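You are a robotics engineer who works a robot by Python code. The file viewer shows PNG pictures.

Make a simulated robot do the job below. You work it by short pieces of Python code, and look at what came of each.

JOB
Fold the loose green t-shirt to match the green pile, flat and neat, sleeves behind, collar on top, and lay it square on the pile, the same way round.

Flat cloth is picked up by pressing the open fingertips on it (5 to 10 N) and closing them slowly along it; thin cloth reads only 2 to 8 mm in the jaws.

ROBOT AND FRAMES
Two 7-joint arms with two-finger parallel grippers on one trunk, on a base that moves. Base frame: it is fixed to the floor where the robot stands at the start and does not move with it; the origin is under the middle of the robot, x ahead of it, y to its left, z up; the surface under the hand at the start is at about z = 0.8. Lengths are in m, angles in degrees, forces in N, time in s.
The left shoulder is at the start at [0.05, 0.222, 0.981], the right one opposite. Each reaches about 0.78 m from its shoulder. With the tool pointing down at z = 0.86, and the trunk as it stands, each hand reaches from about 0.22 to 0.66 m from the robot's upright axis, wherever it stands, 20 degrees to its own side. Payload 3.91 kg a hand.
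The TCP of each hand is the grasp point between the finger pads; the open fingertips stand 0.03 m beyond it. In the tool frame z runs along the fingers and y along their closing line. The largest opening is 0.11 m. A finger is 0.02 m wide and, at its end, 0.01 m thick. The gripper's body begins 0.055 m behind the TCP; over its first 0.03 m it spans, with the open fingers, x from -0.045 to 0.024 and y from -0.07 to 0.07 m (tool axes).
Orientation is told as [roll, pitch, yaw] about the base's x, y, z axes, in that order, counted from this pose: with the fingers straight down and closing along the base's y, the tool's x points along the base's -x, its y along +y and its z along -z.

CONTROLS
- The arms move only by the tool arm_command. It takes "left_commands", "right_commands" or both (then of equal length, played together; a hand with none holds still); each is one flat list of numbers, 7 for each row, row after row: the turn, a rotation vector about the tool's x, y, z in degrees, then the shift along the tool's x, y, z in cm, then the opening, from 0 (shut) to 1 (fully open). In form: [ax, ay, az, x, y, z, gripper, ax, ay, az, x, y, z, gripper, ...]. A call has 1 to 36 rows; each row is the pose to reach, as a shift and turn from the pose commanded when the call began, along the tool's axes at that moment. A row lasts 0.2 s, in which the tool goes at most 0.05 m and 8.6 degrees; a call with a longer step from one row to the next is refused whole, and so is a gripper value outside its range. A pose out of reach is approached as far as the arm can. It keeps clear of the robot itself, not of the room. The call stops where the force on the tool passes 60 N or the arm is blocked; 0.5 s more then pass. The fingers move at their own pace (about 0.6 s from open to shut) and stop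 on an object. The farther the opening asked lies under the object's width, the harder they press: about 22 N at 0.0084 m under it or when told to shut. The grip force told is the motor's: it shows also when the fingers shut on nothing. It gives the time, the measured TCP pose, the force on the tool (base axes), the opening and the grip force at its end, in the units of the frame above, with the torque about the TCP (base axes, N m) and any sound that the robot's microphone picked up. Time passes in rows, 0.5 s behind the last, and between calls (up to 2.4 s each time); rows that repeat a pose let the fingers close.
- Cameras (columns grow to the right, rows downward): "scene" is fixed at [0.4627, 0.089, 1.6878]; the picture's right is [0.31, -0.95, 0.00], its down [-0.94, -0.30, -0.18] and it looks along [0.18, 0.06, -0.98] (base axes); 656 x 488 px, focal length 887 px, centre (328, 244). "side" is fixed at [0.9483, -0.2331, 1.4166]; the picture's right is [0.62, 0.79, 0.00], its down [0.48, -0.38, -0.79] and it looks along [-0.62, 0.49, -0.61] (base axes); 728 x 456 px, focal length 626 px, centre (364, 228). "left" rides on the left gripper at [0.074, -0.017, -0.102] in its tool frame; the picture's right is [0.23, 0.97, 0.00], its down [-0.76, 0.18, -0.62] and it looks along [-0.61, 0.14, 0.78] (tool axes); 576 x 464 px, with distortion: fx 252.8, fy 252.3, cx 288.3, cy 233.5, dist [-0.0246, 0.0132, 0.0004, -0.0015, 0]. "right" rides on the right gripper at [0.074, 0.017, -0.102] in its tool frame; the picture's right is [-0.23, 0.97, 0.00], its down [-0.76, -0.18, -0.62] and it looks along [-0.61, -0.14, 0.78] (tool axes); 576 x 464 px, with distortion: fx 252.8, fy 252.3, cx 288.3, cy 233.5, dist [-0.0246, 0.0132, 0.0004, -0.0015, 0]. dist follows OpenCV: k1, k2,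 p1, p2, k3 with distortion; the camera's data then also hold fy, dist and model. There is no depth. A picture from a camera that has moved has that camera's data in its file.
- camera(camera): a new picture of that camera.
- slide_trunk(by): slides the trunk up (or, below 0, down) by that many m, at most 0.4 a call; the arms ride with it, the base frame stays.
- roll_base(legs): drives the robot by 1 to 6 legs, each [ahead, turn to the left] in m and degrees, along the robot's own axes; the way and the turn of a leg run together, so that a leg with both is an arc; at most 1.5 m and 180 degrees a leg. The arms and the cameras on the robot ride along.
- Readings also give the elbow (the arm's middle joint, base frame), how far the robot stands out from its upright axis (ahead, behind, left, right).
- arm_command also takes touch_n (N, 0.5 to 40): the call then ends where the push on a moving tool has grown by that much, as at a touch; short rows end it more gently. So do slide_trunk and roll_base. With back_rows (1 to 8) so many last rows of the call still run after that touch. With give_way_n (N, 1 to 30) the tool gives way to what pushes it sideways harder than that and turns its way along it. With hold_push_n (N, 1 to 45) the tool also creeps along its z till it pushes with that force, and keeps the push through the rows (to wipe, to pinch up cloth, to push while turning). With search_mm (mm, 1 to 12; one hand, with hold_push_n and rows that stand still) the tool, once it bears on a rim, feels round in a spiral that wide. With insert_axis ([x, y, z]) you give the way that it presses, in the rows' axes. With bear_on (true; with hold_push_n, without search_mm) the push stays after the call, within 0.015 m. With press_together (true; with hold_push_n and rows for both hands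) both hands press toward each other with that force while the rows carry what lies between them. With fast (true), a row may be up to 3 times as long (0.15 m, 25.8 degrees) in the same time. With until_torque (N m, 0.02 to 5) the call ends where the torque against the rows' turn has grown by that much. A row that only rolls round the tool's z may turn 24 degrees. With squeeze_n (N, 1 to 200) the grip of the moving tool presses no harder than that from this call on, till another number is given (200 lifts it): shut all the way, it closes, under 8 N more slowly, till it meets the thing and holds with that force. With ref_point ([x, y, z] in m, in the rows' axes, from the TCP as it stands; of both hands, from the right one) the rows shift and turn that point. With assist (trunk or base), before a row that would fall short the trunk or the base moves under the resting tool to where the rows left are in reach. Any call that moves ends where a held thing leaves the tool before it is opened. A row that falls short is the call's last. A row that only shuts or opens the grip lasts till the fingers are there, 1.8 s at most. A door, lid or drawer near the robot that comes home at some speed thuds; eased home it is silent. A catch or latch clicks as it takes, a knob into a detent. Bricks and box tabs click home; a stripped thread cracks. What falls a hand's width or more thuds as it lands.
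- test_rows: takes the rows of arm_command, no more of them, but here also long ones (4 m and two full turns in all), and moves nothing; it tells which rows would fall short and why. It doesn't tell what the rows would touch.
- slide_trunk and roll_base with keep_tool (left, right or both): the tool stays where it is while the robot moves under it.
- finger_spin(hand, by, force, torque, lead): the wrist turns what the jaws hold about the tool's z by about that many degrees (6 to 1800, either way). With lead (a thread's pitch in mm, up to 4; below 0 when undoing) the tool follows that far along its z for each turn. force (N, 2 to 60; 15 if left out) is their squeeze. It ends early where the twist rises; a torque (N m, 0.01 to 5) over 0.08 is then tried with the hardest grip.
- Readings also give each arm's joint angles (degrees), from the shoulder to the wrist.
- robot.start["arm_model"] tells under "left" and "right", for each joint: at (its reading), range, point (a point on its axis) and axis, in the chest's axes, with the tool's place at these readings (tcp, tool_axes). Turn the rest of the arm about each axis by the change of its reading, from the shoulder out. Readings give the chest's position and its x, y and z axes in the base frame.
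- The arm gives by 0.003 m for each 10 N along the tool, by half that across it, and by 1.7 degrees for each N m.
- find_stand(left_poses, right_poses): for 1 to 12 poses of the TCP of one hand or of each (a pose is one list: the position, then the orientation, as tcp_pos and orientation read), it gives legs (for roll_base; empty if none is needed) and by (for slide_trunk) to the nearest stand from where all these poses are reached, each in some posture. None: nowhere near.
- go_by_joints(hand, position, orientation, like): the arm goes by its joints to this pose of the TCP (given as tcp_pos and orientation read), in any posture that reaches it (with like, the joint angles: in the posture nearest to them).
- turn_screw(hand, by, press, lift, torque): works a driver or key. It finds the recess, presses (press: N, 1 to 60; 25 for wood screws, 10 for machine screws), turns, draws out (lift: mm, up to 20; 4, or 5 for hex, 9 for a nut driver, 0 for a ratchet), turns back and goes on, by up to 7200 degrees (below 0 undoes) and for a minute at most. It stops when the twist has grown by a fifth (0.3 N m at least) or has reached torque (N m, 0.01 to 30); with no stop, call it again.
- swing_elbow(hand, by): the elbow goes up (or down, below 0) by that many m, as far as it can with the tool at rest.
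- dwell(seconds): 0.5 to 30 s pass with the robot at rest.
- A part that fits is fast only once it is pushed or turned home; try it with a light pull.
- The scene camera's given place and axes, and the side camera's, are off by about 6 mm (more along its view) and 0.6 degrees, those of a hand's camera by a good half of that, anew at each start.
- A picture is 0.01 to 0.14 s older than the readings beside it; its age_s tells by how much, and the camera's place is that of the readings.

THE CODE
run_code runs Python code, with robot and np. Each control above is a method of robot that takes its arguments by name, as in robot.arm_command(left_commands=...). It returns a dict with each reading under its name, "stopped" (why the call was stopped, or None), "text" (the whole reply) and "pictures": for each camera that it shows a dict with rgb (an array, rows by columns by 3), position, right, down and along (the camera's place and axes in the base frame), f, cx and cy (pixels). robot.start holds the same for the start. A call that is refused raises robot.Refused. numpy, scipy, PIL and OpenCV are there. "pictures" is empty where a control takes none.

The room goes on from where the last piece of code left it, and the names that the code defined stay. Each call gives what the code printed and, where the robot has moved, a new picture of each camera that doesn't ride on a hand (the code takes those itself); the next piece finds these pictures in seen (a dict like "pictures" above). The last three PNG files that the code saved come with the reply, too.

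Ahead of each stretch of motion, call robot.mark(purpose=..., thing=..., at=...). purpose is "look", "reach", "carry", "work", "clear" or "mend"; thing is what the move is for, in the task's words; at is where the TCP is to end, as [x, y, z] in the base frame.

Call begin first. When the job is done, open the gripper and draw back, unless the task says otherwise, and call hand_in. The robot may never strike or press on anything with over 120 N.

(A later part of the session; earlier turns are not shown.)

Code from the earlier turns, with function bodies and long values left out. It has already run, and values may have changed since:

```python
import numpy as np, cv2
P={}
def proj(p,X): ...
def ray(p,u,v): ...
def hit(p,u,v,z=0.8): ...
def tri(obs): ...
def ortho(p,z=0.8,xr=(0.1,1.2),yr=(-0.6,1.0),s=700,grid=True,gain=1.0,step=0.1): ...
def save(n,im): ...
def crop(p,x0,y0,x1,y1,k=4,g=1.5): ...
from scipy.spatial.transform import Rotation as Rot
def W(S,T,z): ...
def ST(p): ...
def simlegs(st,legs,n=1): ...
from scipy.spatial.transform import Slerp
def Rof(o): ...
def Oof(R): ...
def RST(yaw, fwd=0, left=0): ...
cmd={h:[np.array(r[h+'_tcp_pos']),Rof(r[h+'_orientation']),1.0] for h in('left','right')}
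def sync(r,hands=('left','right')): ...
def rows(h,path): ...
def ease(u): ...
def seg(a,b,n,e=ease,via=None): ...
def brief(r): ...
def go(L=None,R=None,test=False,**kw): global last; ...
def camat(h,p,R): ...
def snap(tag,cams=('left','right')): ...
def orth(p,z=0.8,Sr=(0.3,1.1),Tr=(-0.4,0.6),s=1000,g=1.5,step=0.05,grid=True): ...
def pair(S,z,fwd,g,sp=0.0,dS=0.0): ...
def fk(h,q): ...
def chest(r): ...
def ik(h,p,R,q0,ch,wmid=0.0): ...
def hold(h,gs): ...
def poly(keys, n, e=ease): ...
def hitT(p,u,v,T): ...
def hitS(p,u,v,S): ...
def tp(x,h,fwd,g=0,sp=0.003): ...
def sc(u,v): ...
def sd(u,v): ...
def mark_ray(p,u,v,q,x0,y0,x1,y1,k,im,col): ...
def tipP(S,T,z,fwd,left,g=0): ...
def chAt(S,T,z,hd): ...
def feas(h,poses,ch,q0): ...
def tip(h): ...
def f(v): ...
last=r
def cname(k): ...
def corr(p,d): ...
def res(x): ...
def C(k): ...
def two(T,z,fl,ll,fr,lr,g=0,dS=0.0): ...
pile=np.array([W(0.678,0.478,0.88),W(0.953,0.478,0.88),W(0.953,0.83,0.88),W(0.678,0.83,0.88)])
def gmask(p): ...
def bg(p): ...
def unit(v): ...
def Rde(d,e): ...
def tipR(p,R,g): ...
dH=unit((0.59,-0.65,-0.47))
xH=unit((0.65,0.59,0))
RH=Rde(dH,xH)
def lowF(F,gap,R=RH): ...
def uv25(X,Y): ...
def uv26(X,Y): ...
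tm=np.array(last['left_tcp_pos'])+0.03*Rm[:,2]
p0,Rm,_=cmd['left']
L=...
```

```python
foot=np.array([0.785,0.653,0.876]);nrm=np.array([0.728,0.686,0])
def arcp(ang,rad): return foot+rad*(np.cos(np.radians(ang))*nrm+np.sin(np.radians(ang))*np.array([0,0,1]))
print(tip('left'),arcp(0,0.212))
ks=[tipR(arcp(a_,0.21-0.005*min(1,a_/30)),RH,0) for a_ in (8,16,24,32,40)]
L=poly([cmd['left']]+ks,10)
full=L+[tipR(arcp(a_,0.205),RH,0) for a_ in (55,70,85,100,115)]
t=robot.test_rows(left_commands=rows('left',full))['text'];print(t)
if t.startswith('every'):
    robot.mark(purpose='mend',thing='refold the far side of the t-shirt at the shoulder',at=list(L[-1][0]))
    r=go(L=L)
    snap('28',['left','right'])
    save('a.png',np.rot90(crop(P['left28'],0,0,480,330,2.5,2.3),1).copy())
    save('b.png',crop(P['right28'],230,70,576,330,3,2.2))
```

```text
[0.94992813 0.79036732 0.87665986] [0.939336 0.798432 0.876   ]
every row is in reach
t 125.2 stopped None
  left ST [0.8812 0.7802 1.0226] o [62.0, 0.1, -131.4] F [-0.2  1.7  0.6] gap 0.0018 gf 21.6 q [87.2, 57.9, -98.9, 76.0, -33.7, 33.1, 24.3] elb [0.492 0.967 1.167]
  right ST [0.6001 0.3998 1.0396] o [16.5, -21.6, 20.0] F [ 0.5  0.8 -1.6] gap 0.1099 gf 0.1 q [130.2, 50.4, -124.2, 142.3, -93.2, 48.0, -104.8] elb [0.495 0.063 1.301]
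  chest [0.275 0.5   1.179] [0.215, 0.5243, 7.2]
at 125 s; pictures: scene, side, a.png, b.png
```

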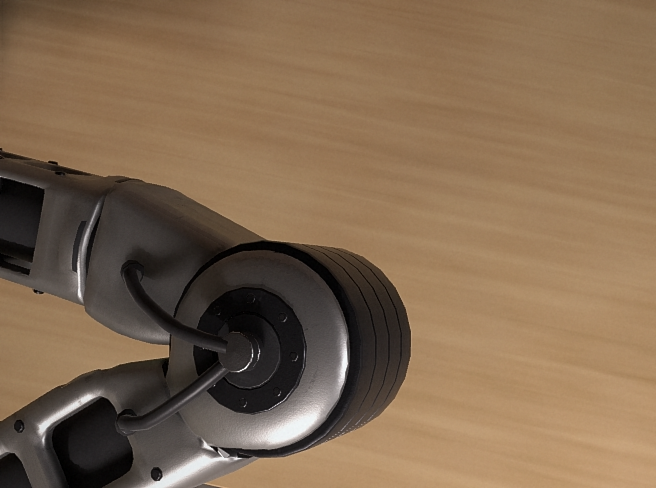

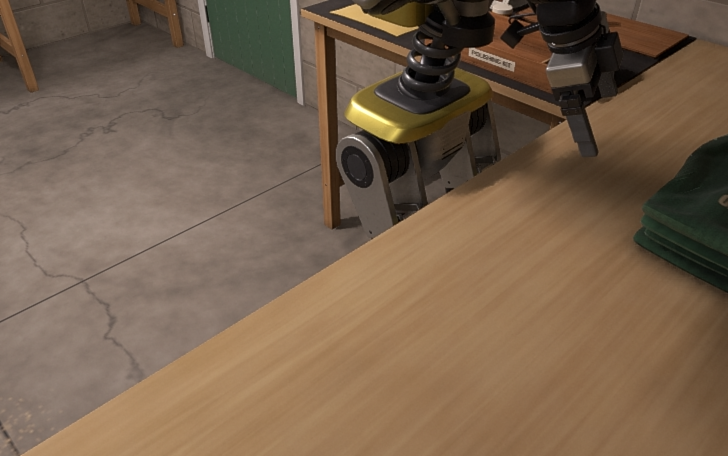

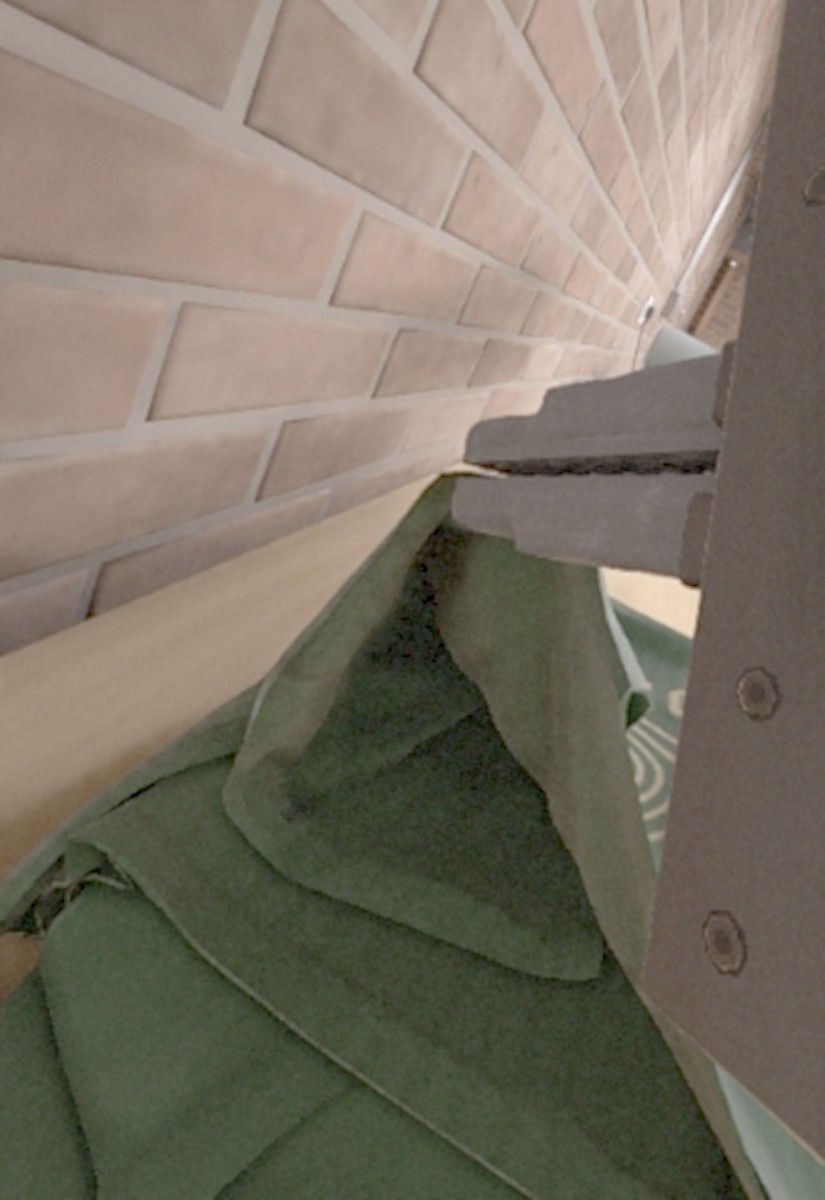

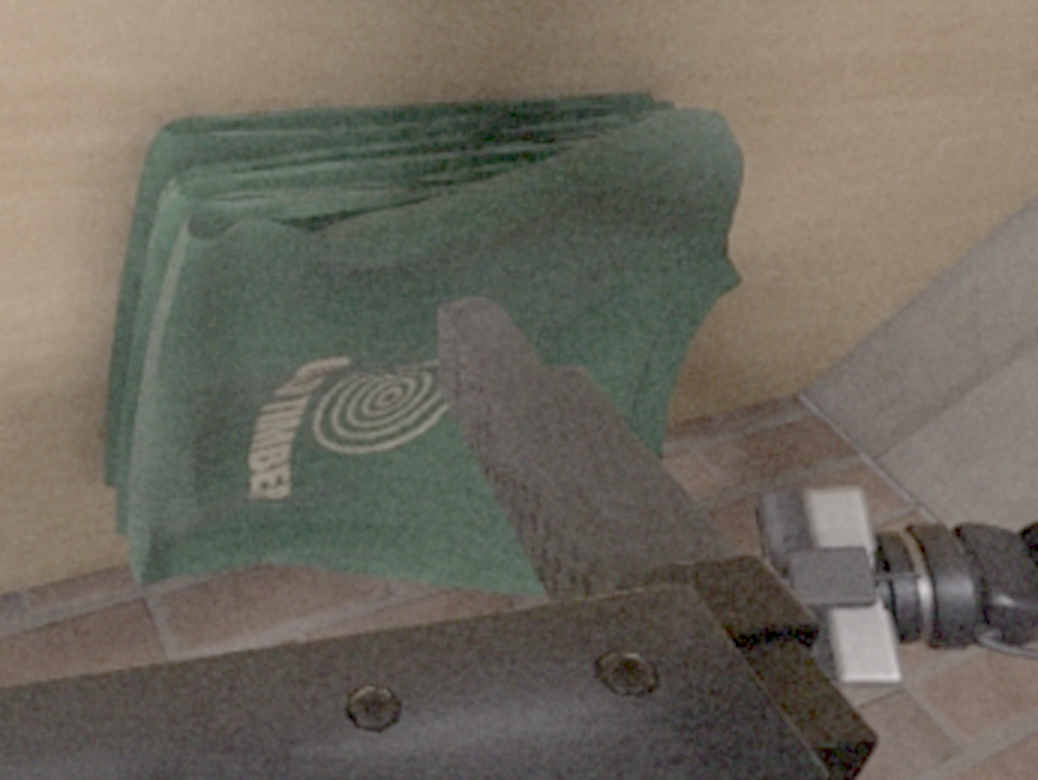

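```python
save('c.png',orth(C('left28'),0.865,(0.72,1.03),(0.5,0.88),2500,g=2.4,step=0.05))
ks=[tipR(arcp(a_,0.205),RH,0) for a_ in (50,60,70,80,90,100)]
L=poly([cmd['left']]+ks,13)
robot.mark(purpose='mend',thing='refold the far side of the t-shirt at the shoulder',at=list(L[-1][0]))
r=go(L=L)
snap('29',['left','right'])
save('a.png',np.rot90(crop(P['left29'],0,0,480,330,2.5,2.3),1).copy())
save('b.png',crop(P['right29'],230,70,576,330,3,2.2))
```

```text
t 128.4 stopped None
  left ST [0.741  0.6481 1.0924] o [62.0, -0.2, -131.8] F [-1.4  2.   1. ] gap 0.0018 gf 22.0 q [122.2, 64.1, -127.1, 123.8, -101.1, 15.2, 110.6] elb [0.446 0.987 1.247]
  right ST [0.6001 0.3999 1.0402] o [16.5, -21.6, 20.0] F [-0.3  1.  -1.8] gap 0.1099 gf 0.0 q [130.1, 50.4, -124.2, 142.4, -93.4, 48.0, -104.7] elb [0.495 0.063 1.302]
  chest [0.275 0.5   1.18 ] [0.215, 0.5243, 7.3]
at 128 s; pictures: scene, side, c.png, a.png, b.png
```

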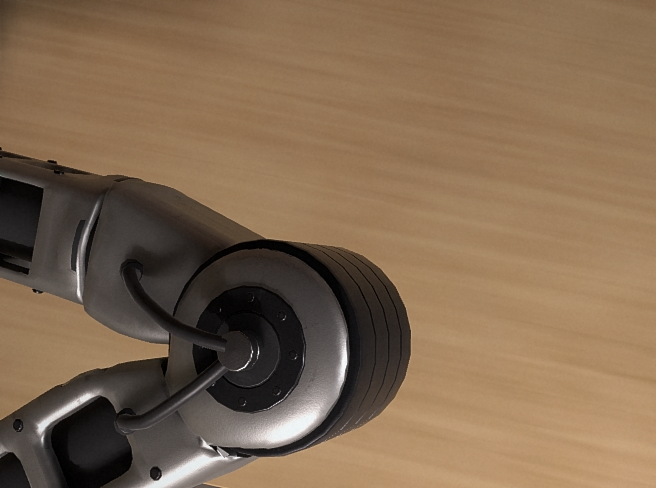

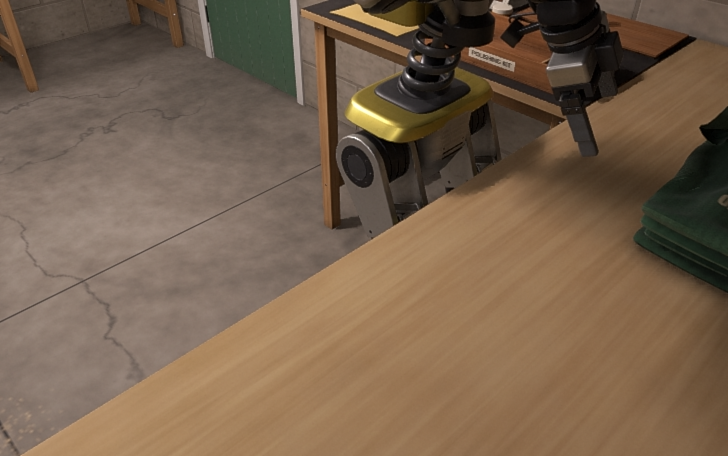

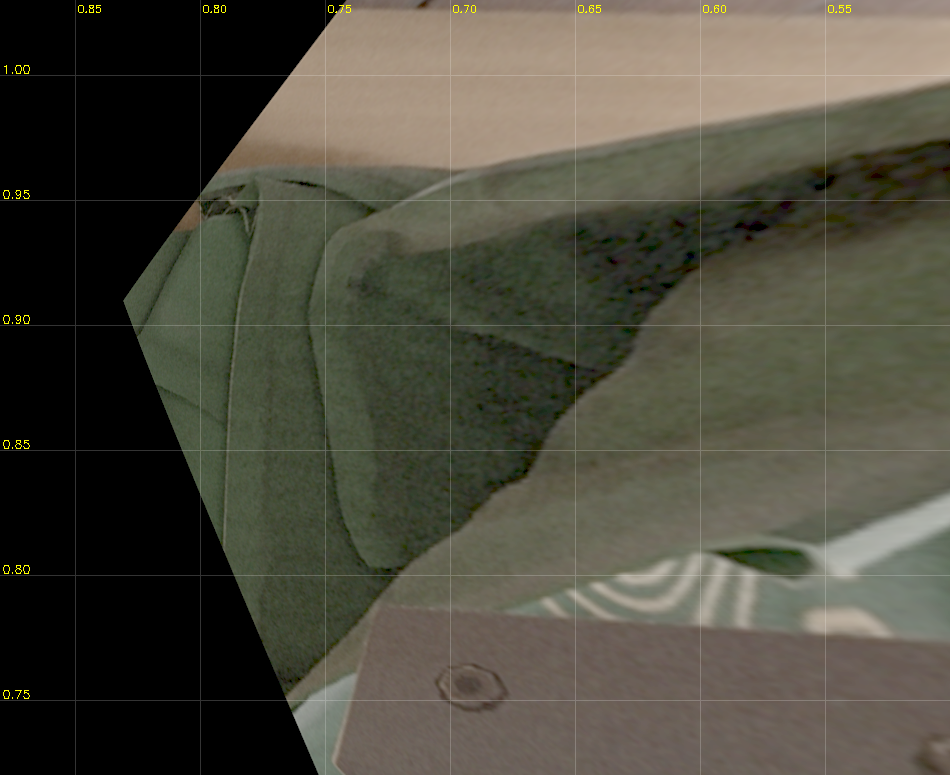

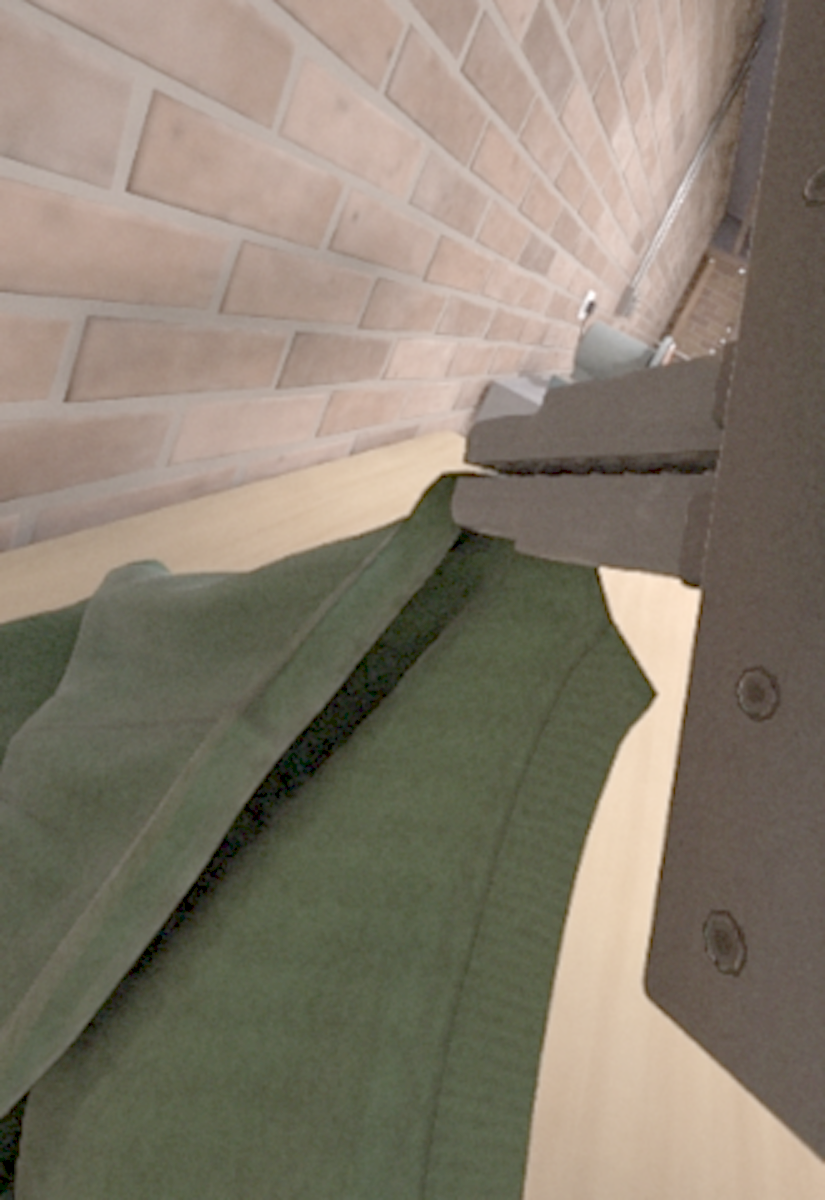

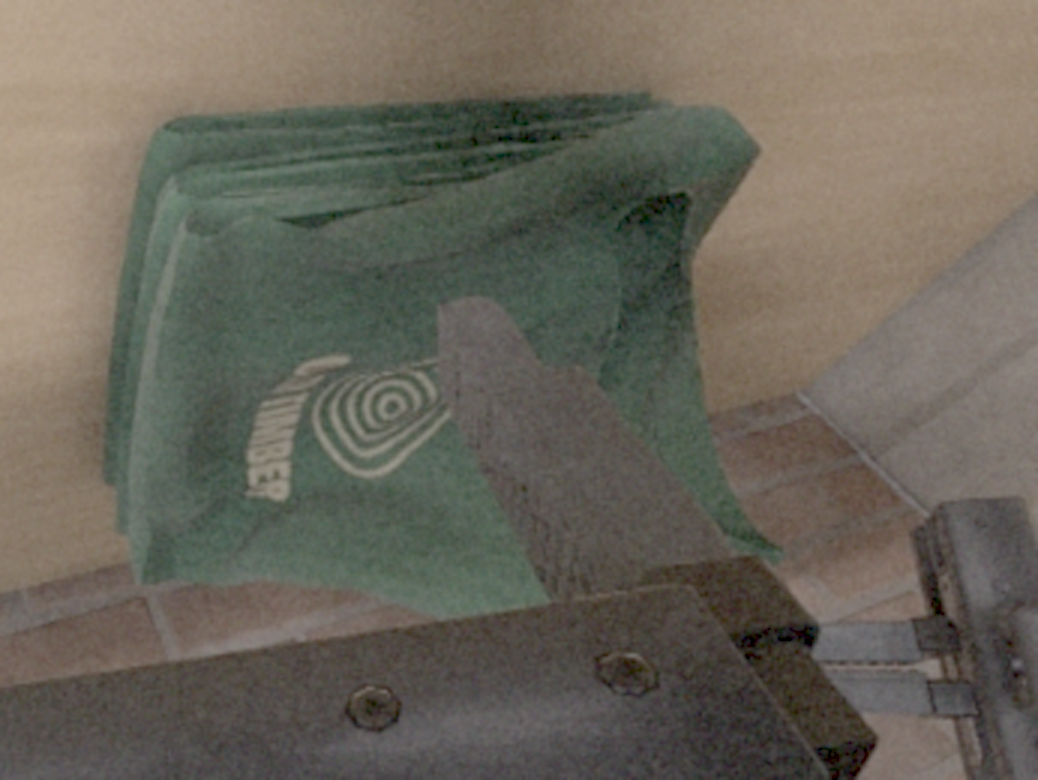

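```python
Cc=np.array([0.955,0.472,0.876])
def Hc(al,be,rho=0.322):
    al,be=np.radians([al,be]);return Cc+rho*np.array([-np.cos(al)*np.sin(be),np.cos(al)*np.cos(be),np.sin(al)])
RS=Rde(unit((0.45,-0.45,-0.77)),(0.707,0.707,0))
a=tipR(Hc(31,50),RS,0);print(Hc(31,50))
L=seg(cmd['left'],a,7)
t=robot.test_rows(left_commands=rows('left',L))['text'];print(t)
if t.startswith('every'):
    robot.mark(purpose='mend',thing='refold the far side of the t-shirt at the shoulder',at=list(L[-1][0]))
    r=go(L=L)
    snap('30',['left','right'])
    save('a.png',np.rot90(crop(P['left30'],0,0,480,330,2.5,2.3),1).copy())
    save('c.png',orth(C('left30'),0.868,(0.65,1.03),(0.42,0.88),2200,g=2.4,step=0.05))
```

```text
[0.7435657  0.64941444 1.04184226]
every row is in reach
t 131.9 stopped None
  left ST [0.7299 0.6627 1.0654] o [39.5, 0.2, -128.9] F [-0.5  1.7  1.7] gap 0.0018 gf 21.7 q [125.0, 57.5, -124.8, 120.6, -86.7, 38.8, 105.6] elb [0.466 0.968 1.27 ]
  right ST [0.6    0.3998 1.0402] o [16.5, -21.6, 20.0] F [-0.3  0.9 -1.2] gap 0.1099 gf 0.1 q [130.2, 50.4, -124.2, 142.4, -93.2, 48.0, -104.7] elb [0.495 0.063 1.302]
  chest [0.275 0.5   1.18 ] [0.215, 0.5243, 7.2]
at 132 s; pictures: scene, side, a.png, c.png
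```

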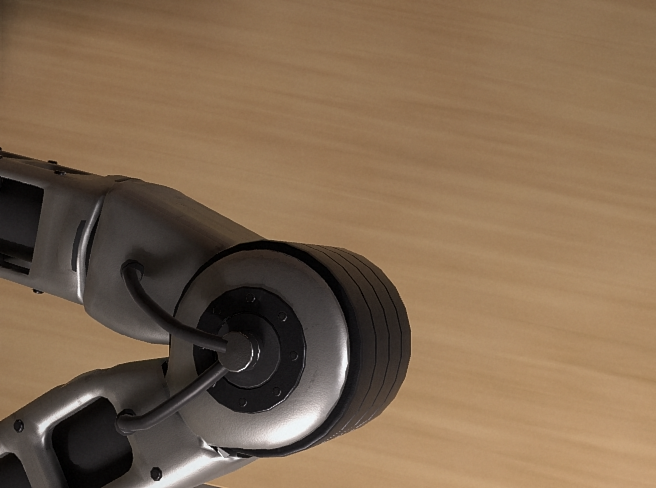

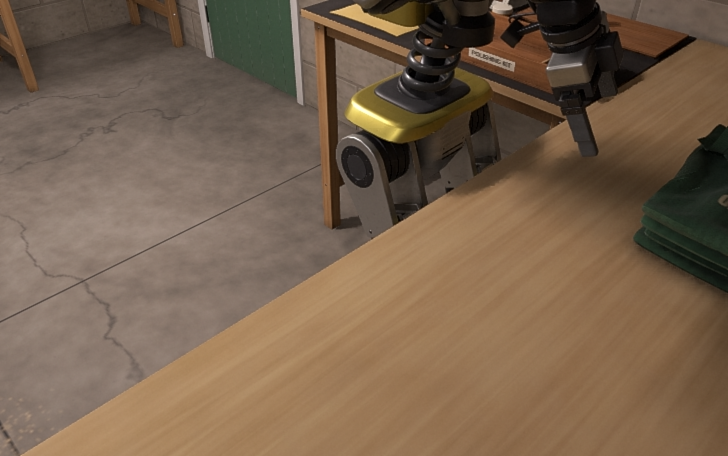

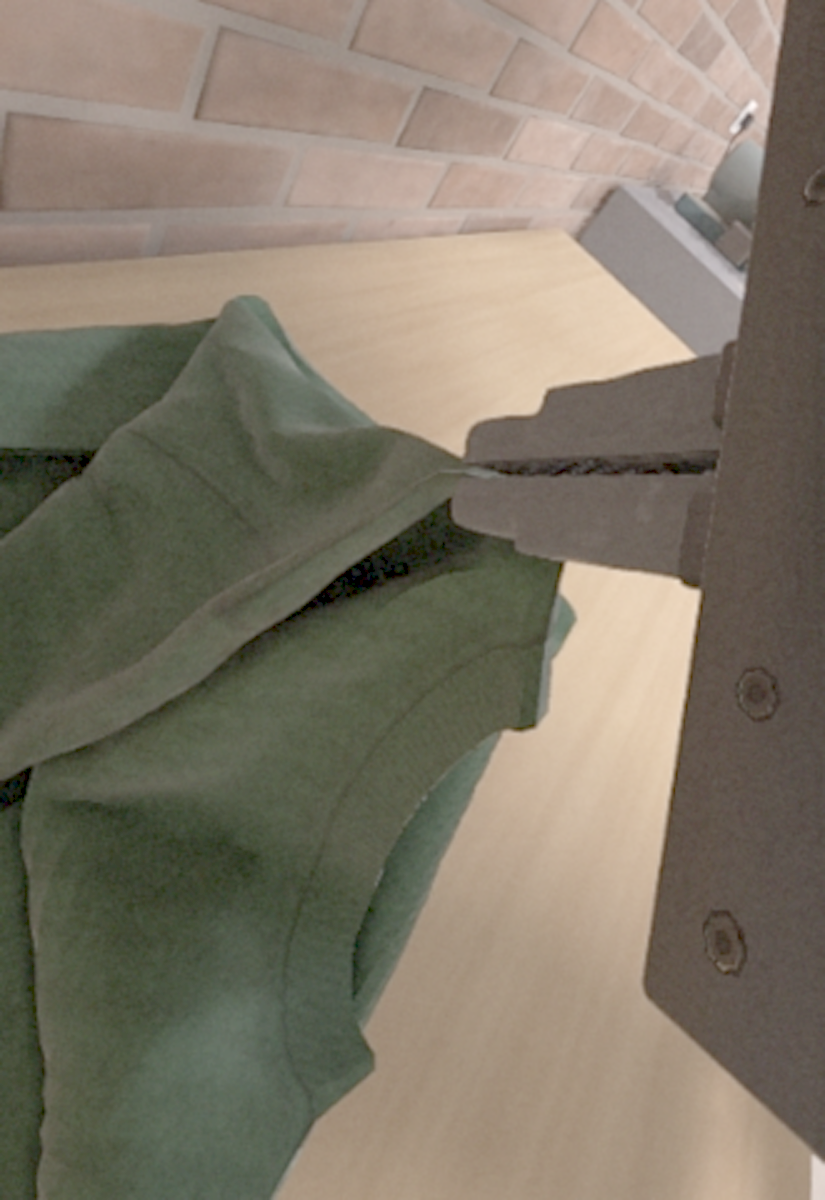

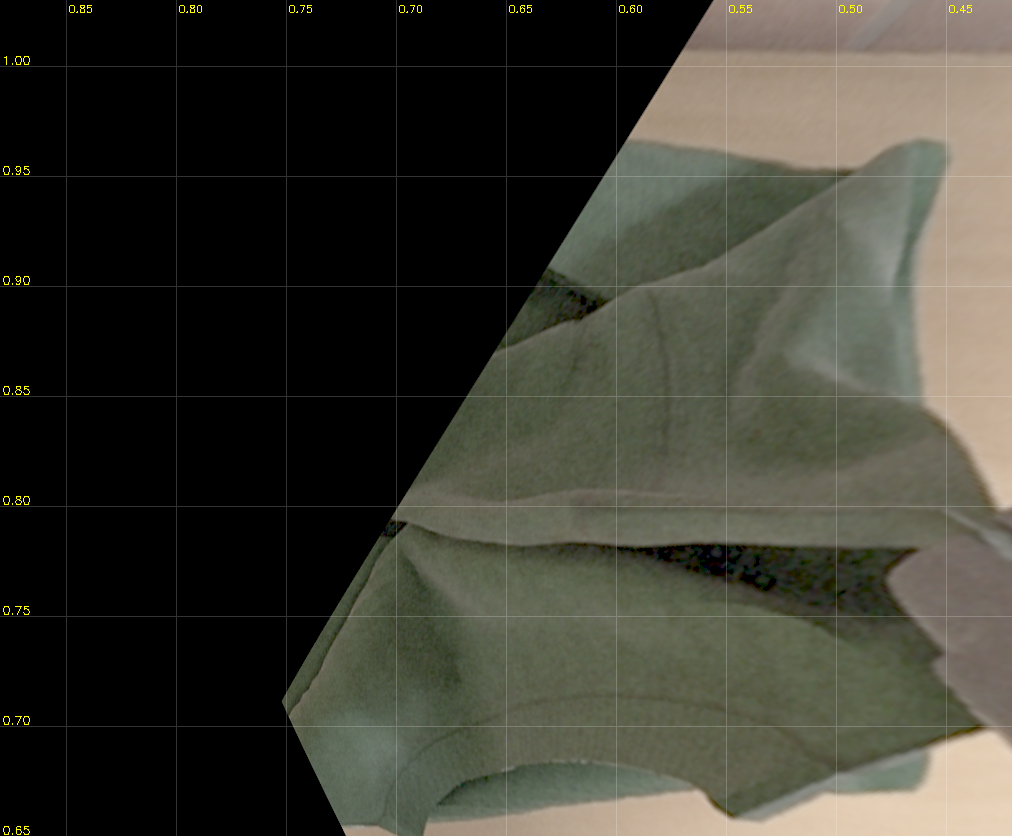

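```python
RE=Rde(dH,xH+np.array([0,0,-0.35]))
sl=Slerp([0,1],Rot.from_matrix([RS,RE]))
ks=[tipR(Hc(al,be,rho),sl(u).as_matrix(),0) for al,be,rho,u in[(25,46,0.320,0.1),(20,36,0.320,0.3),(13,24,0.321,0.55),(7,14,0.322,0.8),(3.2,7,0.324,0.95)]]+[tipR((0.945,0.798,0.884),RE,0)]
L=poly([cmd['left']]+ks,22)
t=robot.test_rows(left_commands=rows('left',L))['text'];print(t)
if t.startswith('every'):
    robot.mark(purpose='mend',thing='refold the far side of the t-shirt at the shoulder',at=list(L[-1][0]))
    r=go(L=L)
    snap('31',['left','right'])
    save('a.png',np.rot90(crop(P['left31'],100,40,460,320,3.3,2.3),1).copy())
    save('b.png',crop(P['right31'],230,70,576,330,3,2.2))
```

```text
every row is in reach
t 136.9 stopped None
  left ST [0.9268 0.817  0.8984] o [60.5, -15.0, -123.1] F [-1.   1.8  0.9] gap 0.0018 gf 21.7 q [67.2, 38.5, -84.4, 34.8, -24.1, 48.5, 15.4] elb [0.546 0.897 1.086]
  right ST [0.6    0.3998 1.0402] o [16.5, -21.6, 20.0] F [-0.2  0.9 -1.2] gap 0.1099 gf 0.0 q [130.3, 50.4, -124.1, 142.4, -93.1, 48.1, -104.8] elb [0.495 0.063 1.302]
  chest [0.275 0.5   1.179] [0.215, 0.5243, 7.3]
at 137 s; pictures: scene, side, a.png, b.png
```

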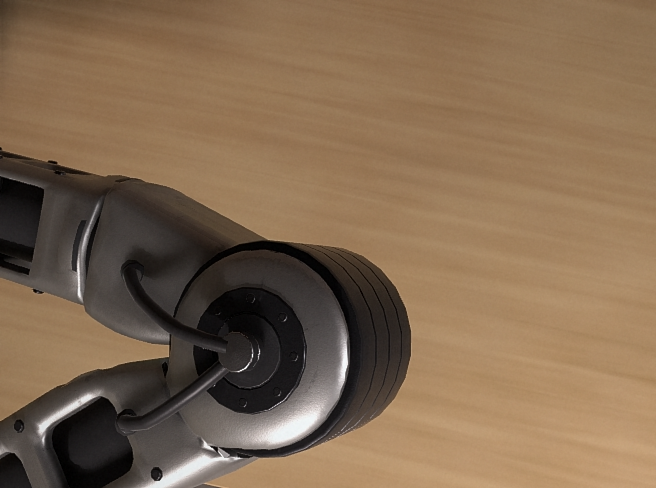

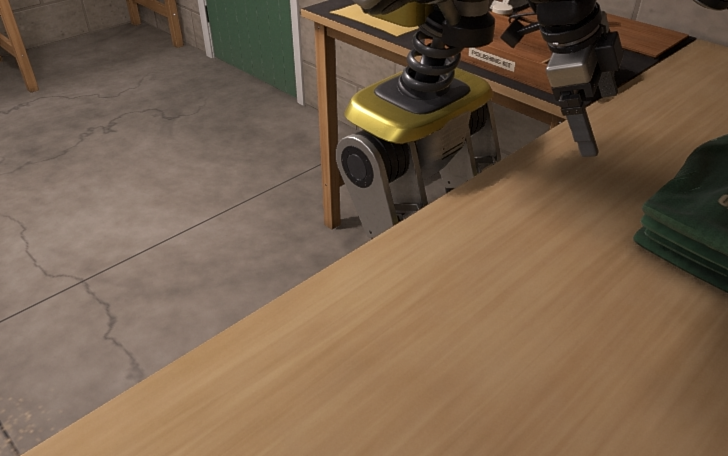

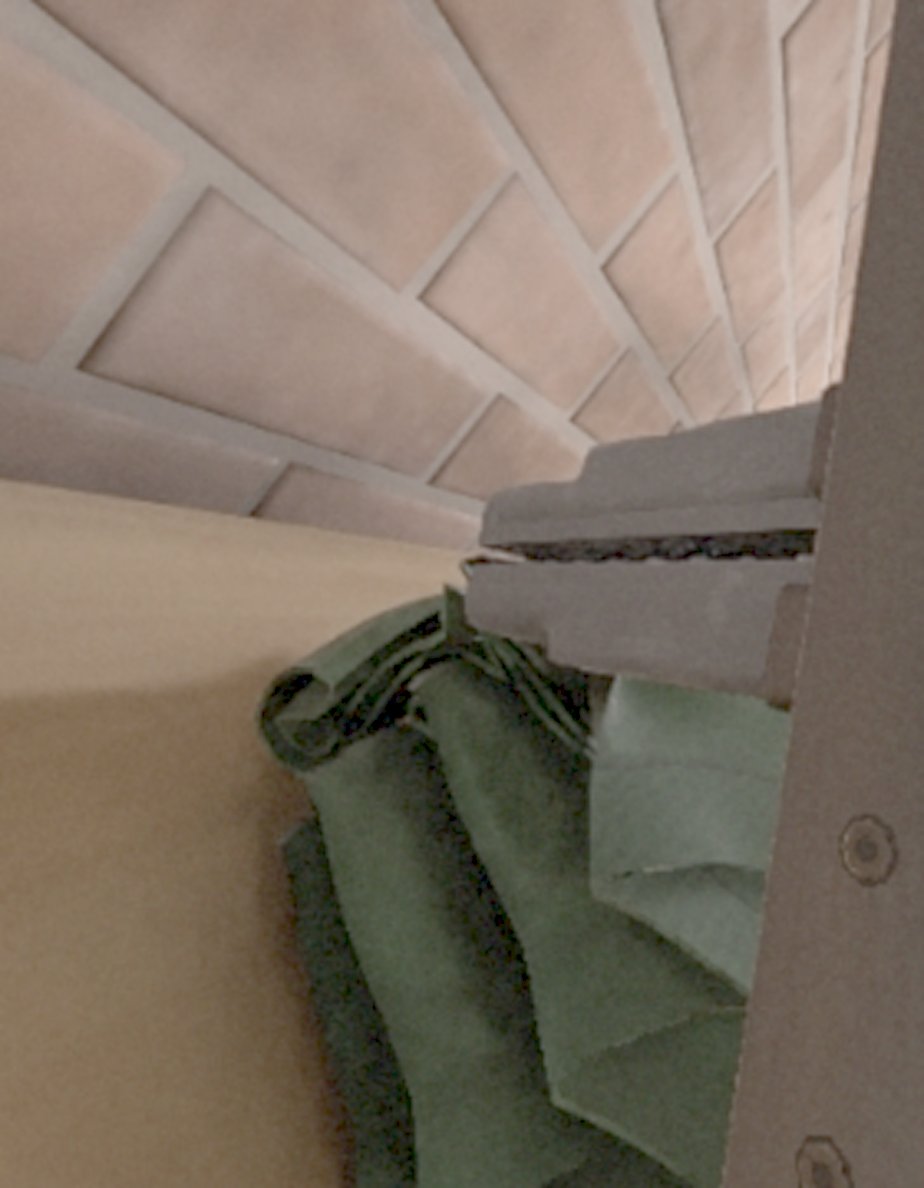

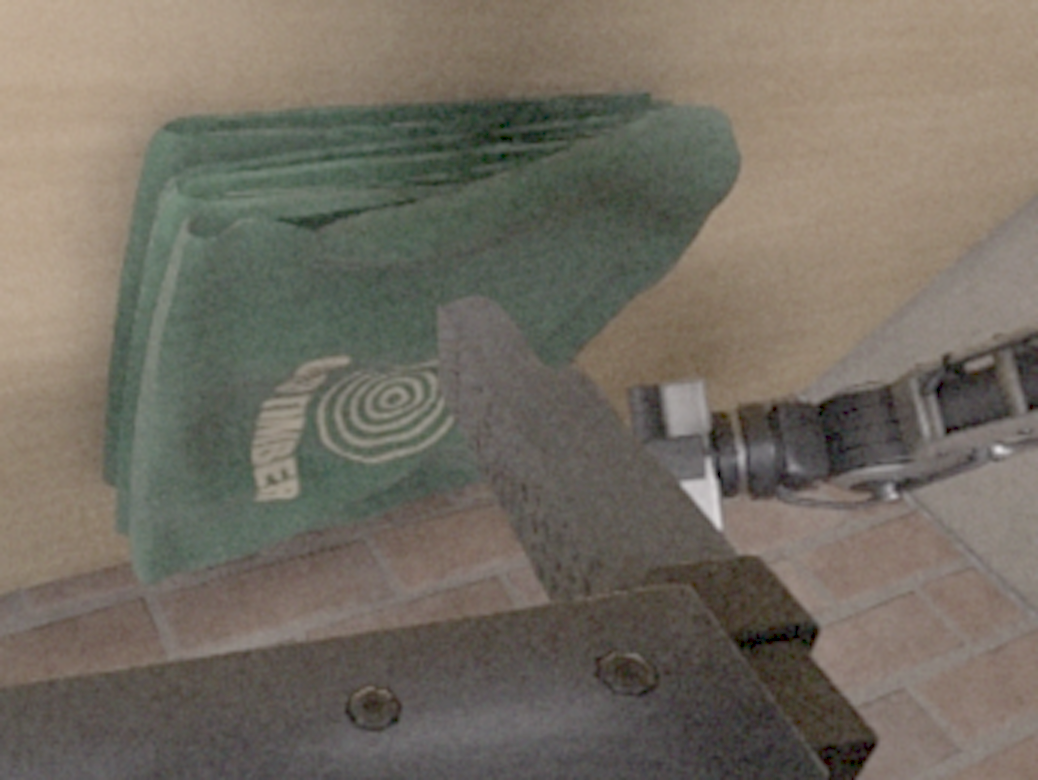

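```python
RV=Rde(unit((0.5,-0.5,-0.7)),(0.707,0.707,-0.1))
sl=Slerp([0,1],Rot.from_matrix([RE,RV]))
ks=[((0.950,0.801,0.880),0,0),((0.951,0.802,0.879),0,0.14),((0.951,0.804,0.879),0.05,0.2),((0.948,0.816,0.879),0.15,0.22),((0.944,0.832,0.881),0.3,0.24),((0.938,0.848,0.888),0.45,0.3),((0.928,0.858,0.905),0.6,0.4)]
L=[tipR(p,sl(u).as_matrix(),g) for p,u,g in ks]
RW=Rde(unit((0.42,-0.05,-0.9)),(0.1,1,0))
a=[W(0.90,0.72,1.10),RW,1.0]
c=camat('left',a[0],a[1]);print(np.round(ST(c['position']),3),np.round(proj(c,pile)))
RW2=RST(0,12,0)
L2=seg(L[-1],a,12,via=W(0.89,0.85,1.0))
print(robot.test_rows(left_commands=rows('left',L+L2))['text'])
for p,R in[(W(0.88,0.80,1.12),Rde(unit((0.25,-0.12,-0.95)),(0.0,1,0))),(W(0.84,0.78,1.16),Rde(unit((0.15,-0.05,-0.98)),(0.0,1,0))),(W(0.86,0.80,1.14),Rde(unit((0.15,-0.05,-0.98)),(0.15,1,0)))]:
    c=camat('left',p,R);print(np.round(ST(c['position']),3),np.round(proj(c,pile)).tolist())
    print(robot.test_rows(left_commands=rows('left',L+seg(L[-1],[p,R,1],12,via=W(0.89,0.85,1.0))))['text'])
```

```text
[0.849 0.8   1.185] [[  48.  288.]
 [ 245.  247.]
 [ 256.  -39.]
 [-976. -623.]]
every row is in reach
[0.84  0.886 1.205] [[107.0, 256.0], [261.0, 252.0], [308.0, 56.0], [-26.0, -28.0]]
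every row is in reach
[0.808 0.859 1.254] [[151.0, 240.0], [289.0, 249.0], [351.0, 63.0], [107.0, -5.0]]
every row is in reach
[0.839 0.881 1.236] [[165.0, 269.0], [300.0, 261.0], [333.0, 72.0], [86.0, 54.0]]
every row is in reach
at 137 s; pictures: scene, side
```

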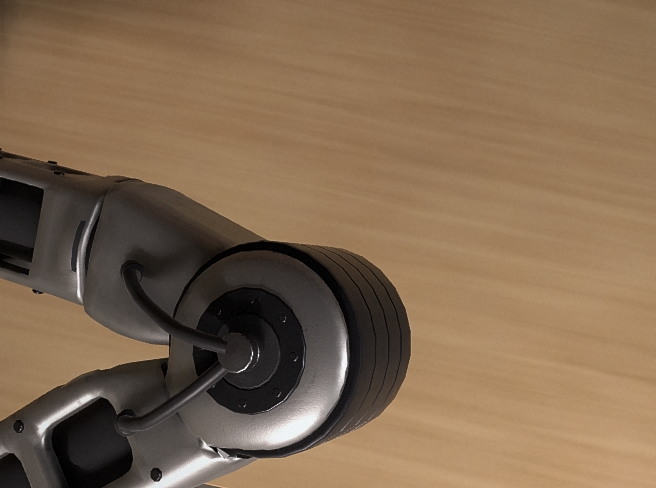

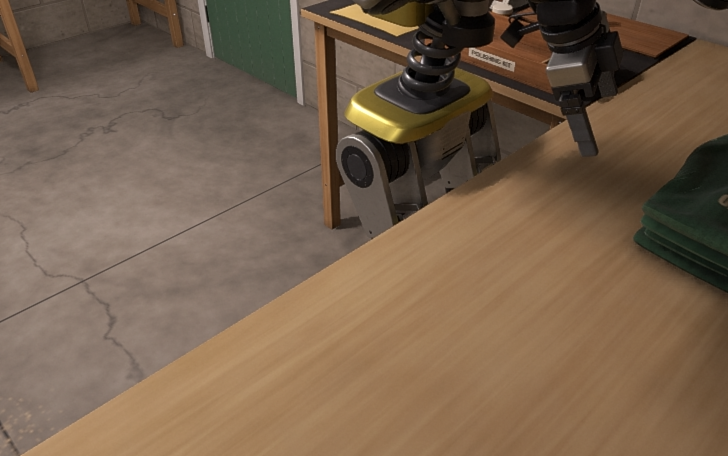

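```python
RP=Rde(unit((0.55,-0.55,-0.63)),(0.707,0.707,-0.15))
low=ST(-0.011*RP[:,1]+0.01*RP[:,0]);print('lowest corner from tip centre',np.round(low,4),np.round(ST(-0.011*RP[:,1]-0.01*RP[:,0]),4))
sl=Slerp([0,1],Rot.from_matrix([RE,RP]))
ks=[tipR((0.938,0.785,0.90),sl(0.35).as_matrix(),0),tipR((0.934,0.765,0.902),sl(0.75).as_matrix(),0),tipR((0.935,0.758,0.88),RP,0)]
L=poly([cmd['left']]+ks,8)
t=robot.test_rows(left_commands=rows('left',L))['text'];print(t)
if t.startswith('every'):
    robot.mark(purpose='mend',thing='drooping hem corner of the t-shirt',at=list(L[-1][0]))
    r=go(L=L)
    snap('32',['left','side'])
    save('a.png',np.rot90(crop(P['left32'],100,40,460,320,3.3,2.3),1).copy())
    save('c.png',orth(C('left32'),0.858,(0.85,1.03),(0.66,0.88),4500,g=2.4,step=0.02))
```

```text
lowest corner from tip centre [ 0.0007  0.0115 -0.0094] [-0.0123 -0.0036 -0.0076]
every row is in reach
t 139.1 stopped None
  left ST [0.918  0.7742 0.8996] o [50.9, -5.5, -124.7] F [-0.9  3.2  2.2] gap 0.0018 gf 21.8 q [75.6, 42.0, -97.7, 53.5, -38.2, 34.8, 29.3] elb [0.545 0.912 1.118]
  right ST [0.5999 0.4    1.0403] o [16.5, -21.6, 20.0] F [-0.1  1.  -1.3] gap 0.1099 gf 0.0 q [130.3, 50.4, -124.1, 142.4, -93.1, 48.1, -104.8] elb [0.495 0.063 1.302]
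  chest [0.275 0.501 1.179] [0.215, 0.5243, 7.3]
at 139 s; pictures: scene, side, a.png, c.png
```

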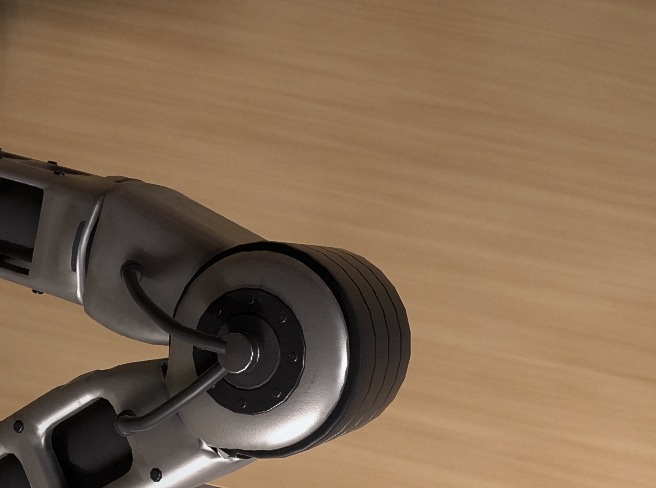

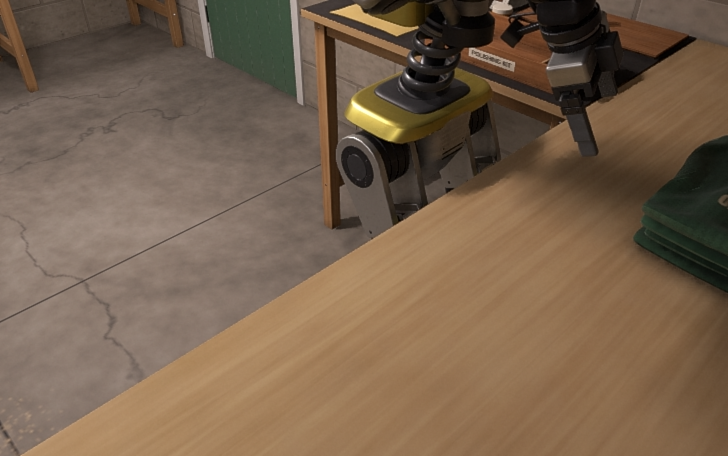

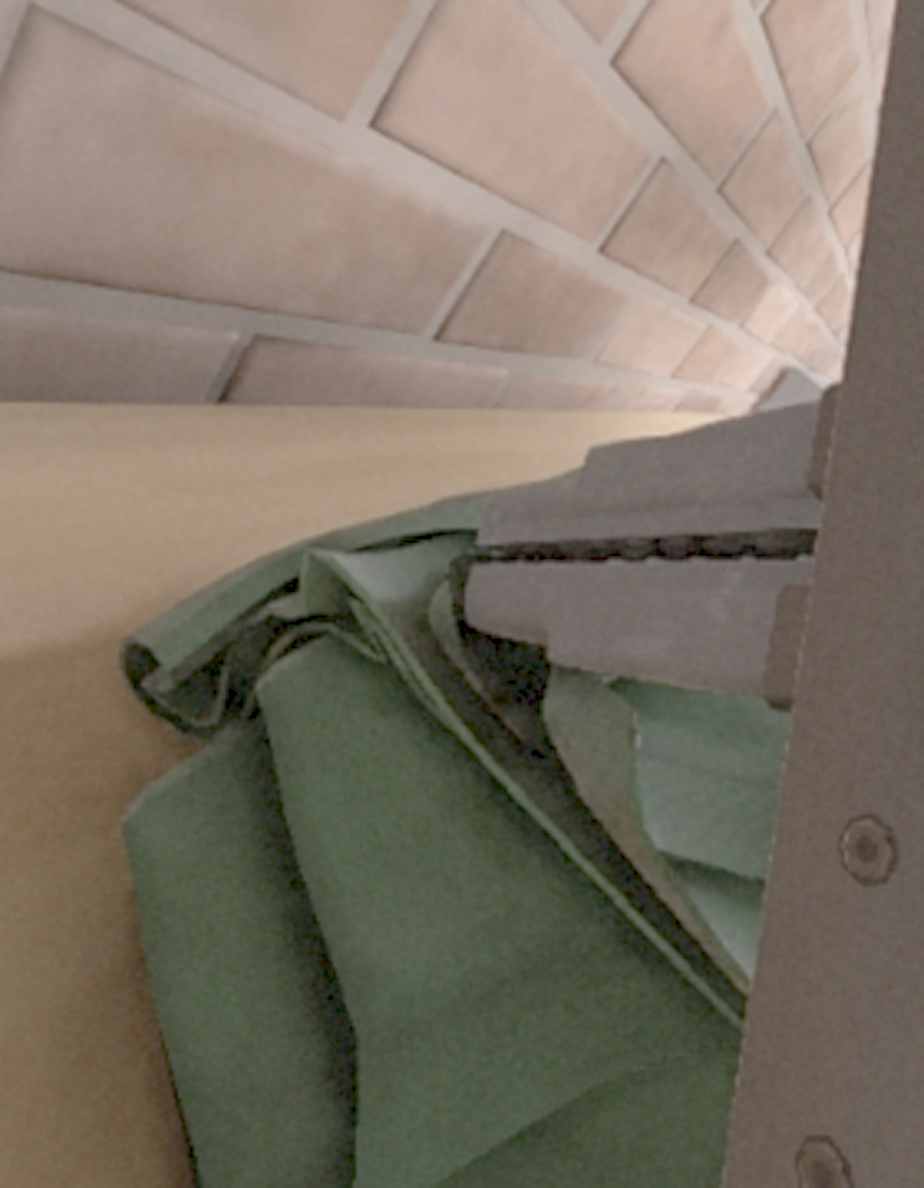

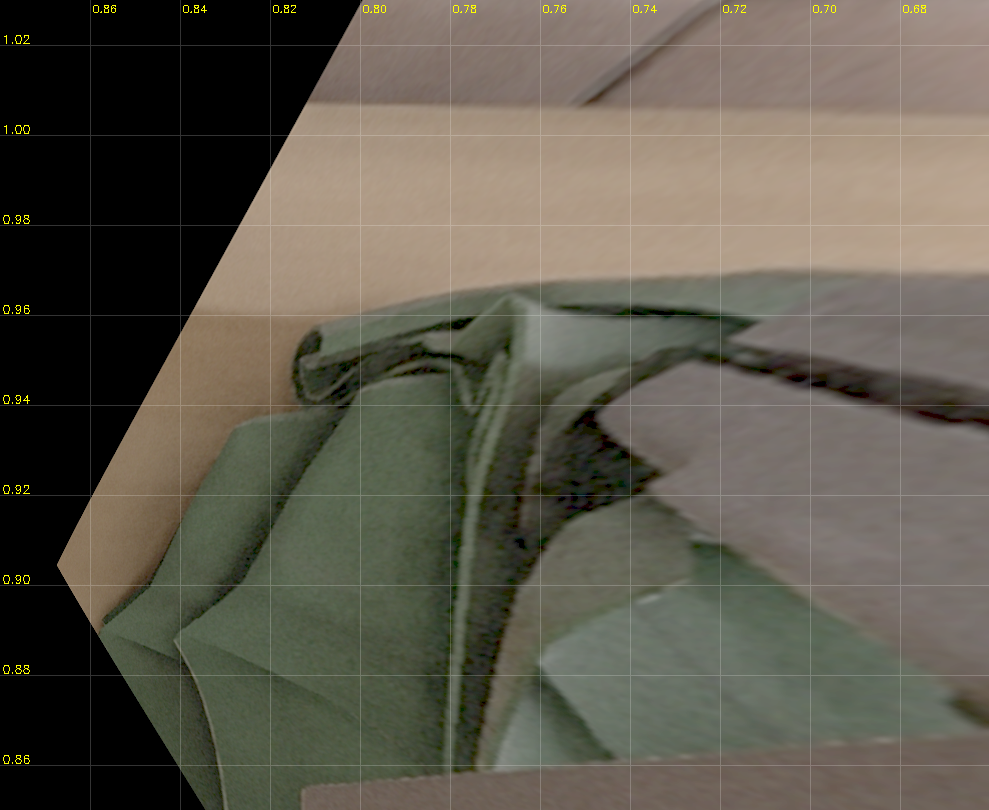

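```python
ks=[tipR((0.945,0.745,0.89),RP,0),tipR((0.960,0.728,0.885),RP,0),tipR((0.963,0.722,0.866),RP,0)]
L=poly([cmd['left']]+ks,8)
t=robot.test_rows(left_commands=rows('left',L))['text'];print(t)
if t.startswith('every'):
    robot.mark(purpose='mend',thing='drooping hem corner of the t-shirt',at=list(L[-1][0]))
    r=go(L=L)
    snap('33',['left','side'])
    save('a.png',np.rot90(crop(P['left33'],60,40,420,320,3.3,2.3),1).copy())
```

```text
every row is in reach
t 141.1 stopped None
  left ST [0.9473 0.7396 0.8906] o [51.2, -5.1, -124.5] F [-1.7  4.4  9. ] gap 0.0018 gf 21.9 q [74.1, 32.0, -96.2, 41.9, -37.6, 35.8, 28.1] elb [0.571 0.868 1.105]
  right ST [0.5995 0.3998 1.0404] o [16.5, -21.7, 20.0] F [-0.1  1.  -1.4] gap 0.1099 gf 0.0 q [130.2, 50.4, -124.1, 142.4, -93.2, 48.0, -104.8] elb [0.495 0.063 1.302]
  chest [0.275 0.5   1.179] [0.215, 0.5243, 7.3]
at 141 s; pictures: scene, side, a.png
```

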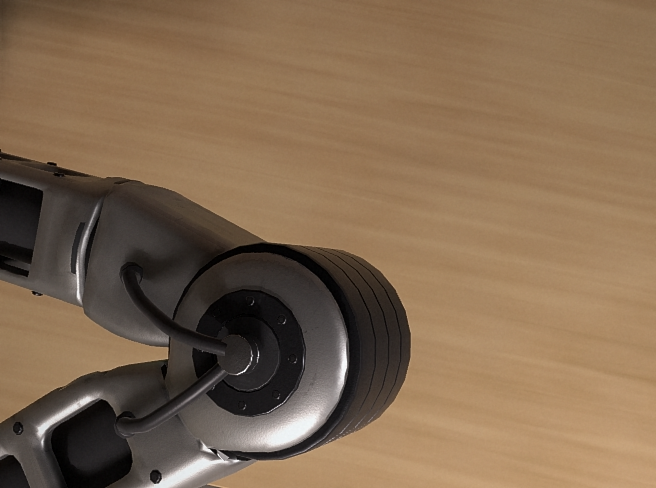

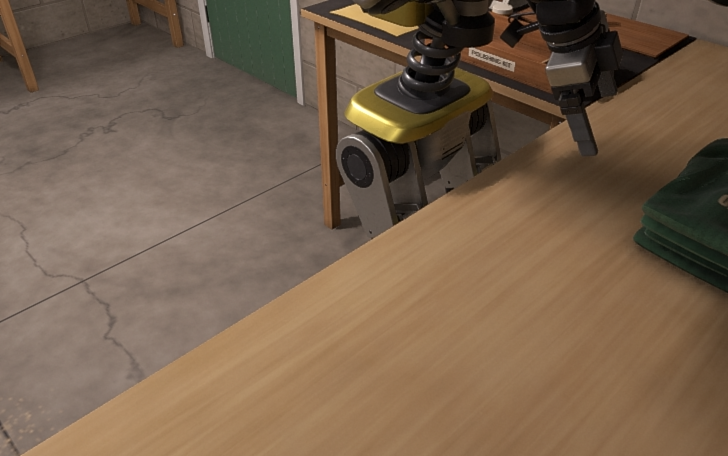

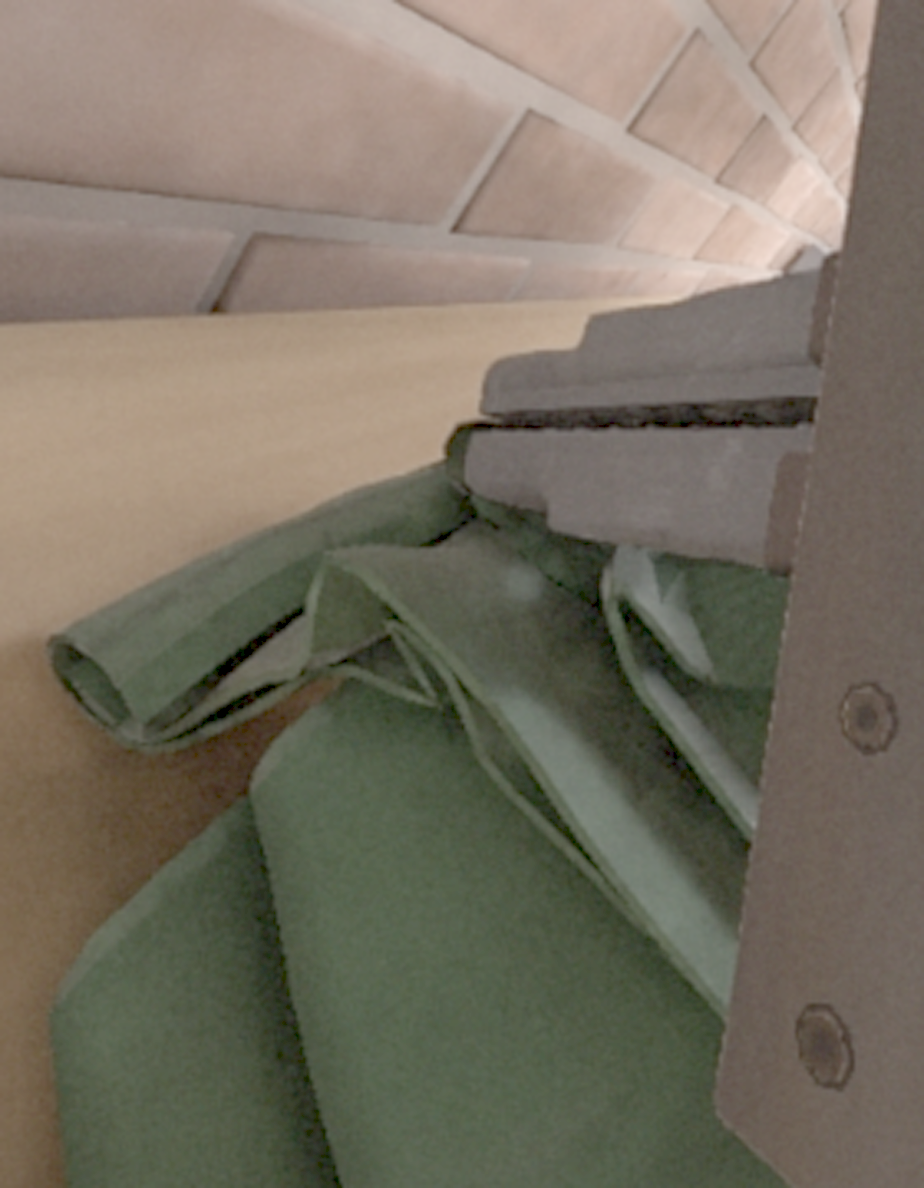

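```python
p0,Rm,_=cmd['left']
a=[p0+W(-0.035,-0.003,0.0015),Rm,0]
L=seg(cmd['left'],a,8)
robot.mark(purpose='mend',thing='drooping hem corner of the t-shirt',at=list(a[0]))
r=go(L=L,hold_push_n=4,insert_axis=[float(x) for x in Rm.T@np.array([0,0,-1.])])
sync(r,['left']);print(tip('left'))
snap('34',['left','side'])
save('a.png',np.rot90(crop(P['left34'],60,40,420,320,3.3,2.3),1).copy())
save('b.png',np.hstack([crop(P['side33'],620,120,728,300,5,2),crop(P['side34'],620,120,728,300,5,2)]))
```

```text
t 143.1 stopped None
  left ST [0.9123 0.7351 0.8914] o [51.0, -5.1, -124.6] F [0.7 2.9 3.4] gap 0.0018 gf 21.9 q [76.6, 40.8, -101.3, 59.9, -41.3, 27.6, 35.4] elb [0.549 0.907 1.12 ]
  right ST [0.6    0.3997 1.0403] o [16.5, -21.6, 20.0] F [ 0.1  0.8 -1.7] gap 0.1099 gf 0.1 q [130.3, 50.4, -124.1, 142.3, -93.1, 48.1, -104.8] elb [0.495 0.063 1.301]
  chest [0.275 0.5   1.179] [0.215, 0.5243, 7.2]
[0.92887544 0.71856458 0.87259513]
at 143 s; pictures: scene, side, a.png, b.png
```

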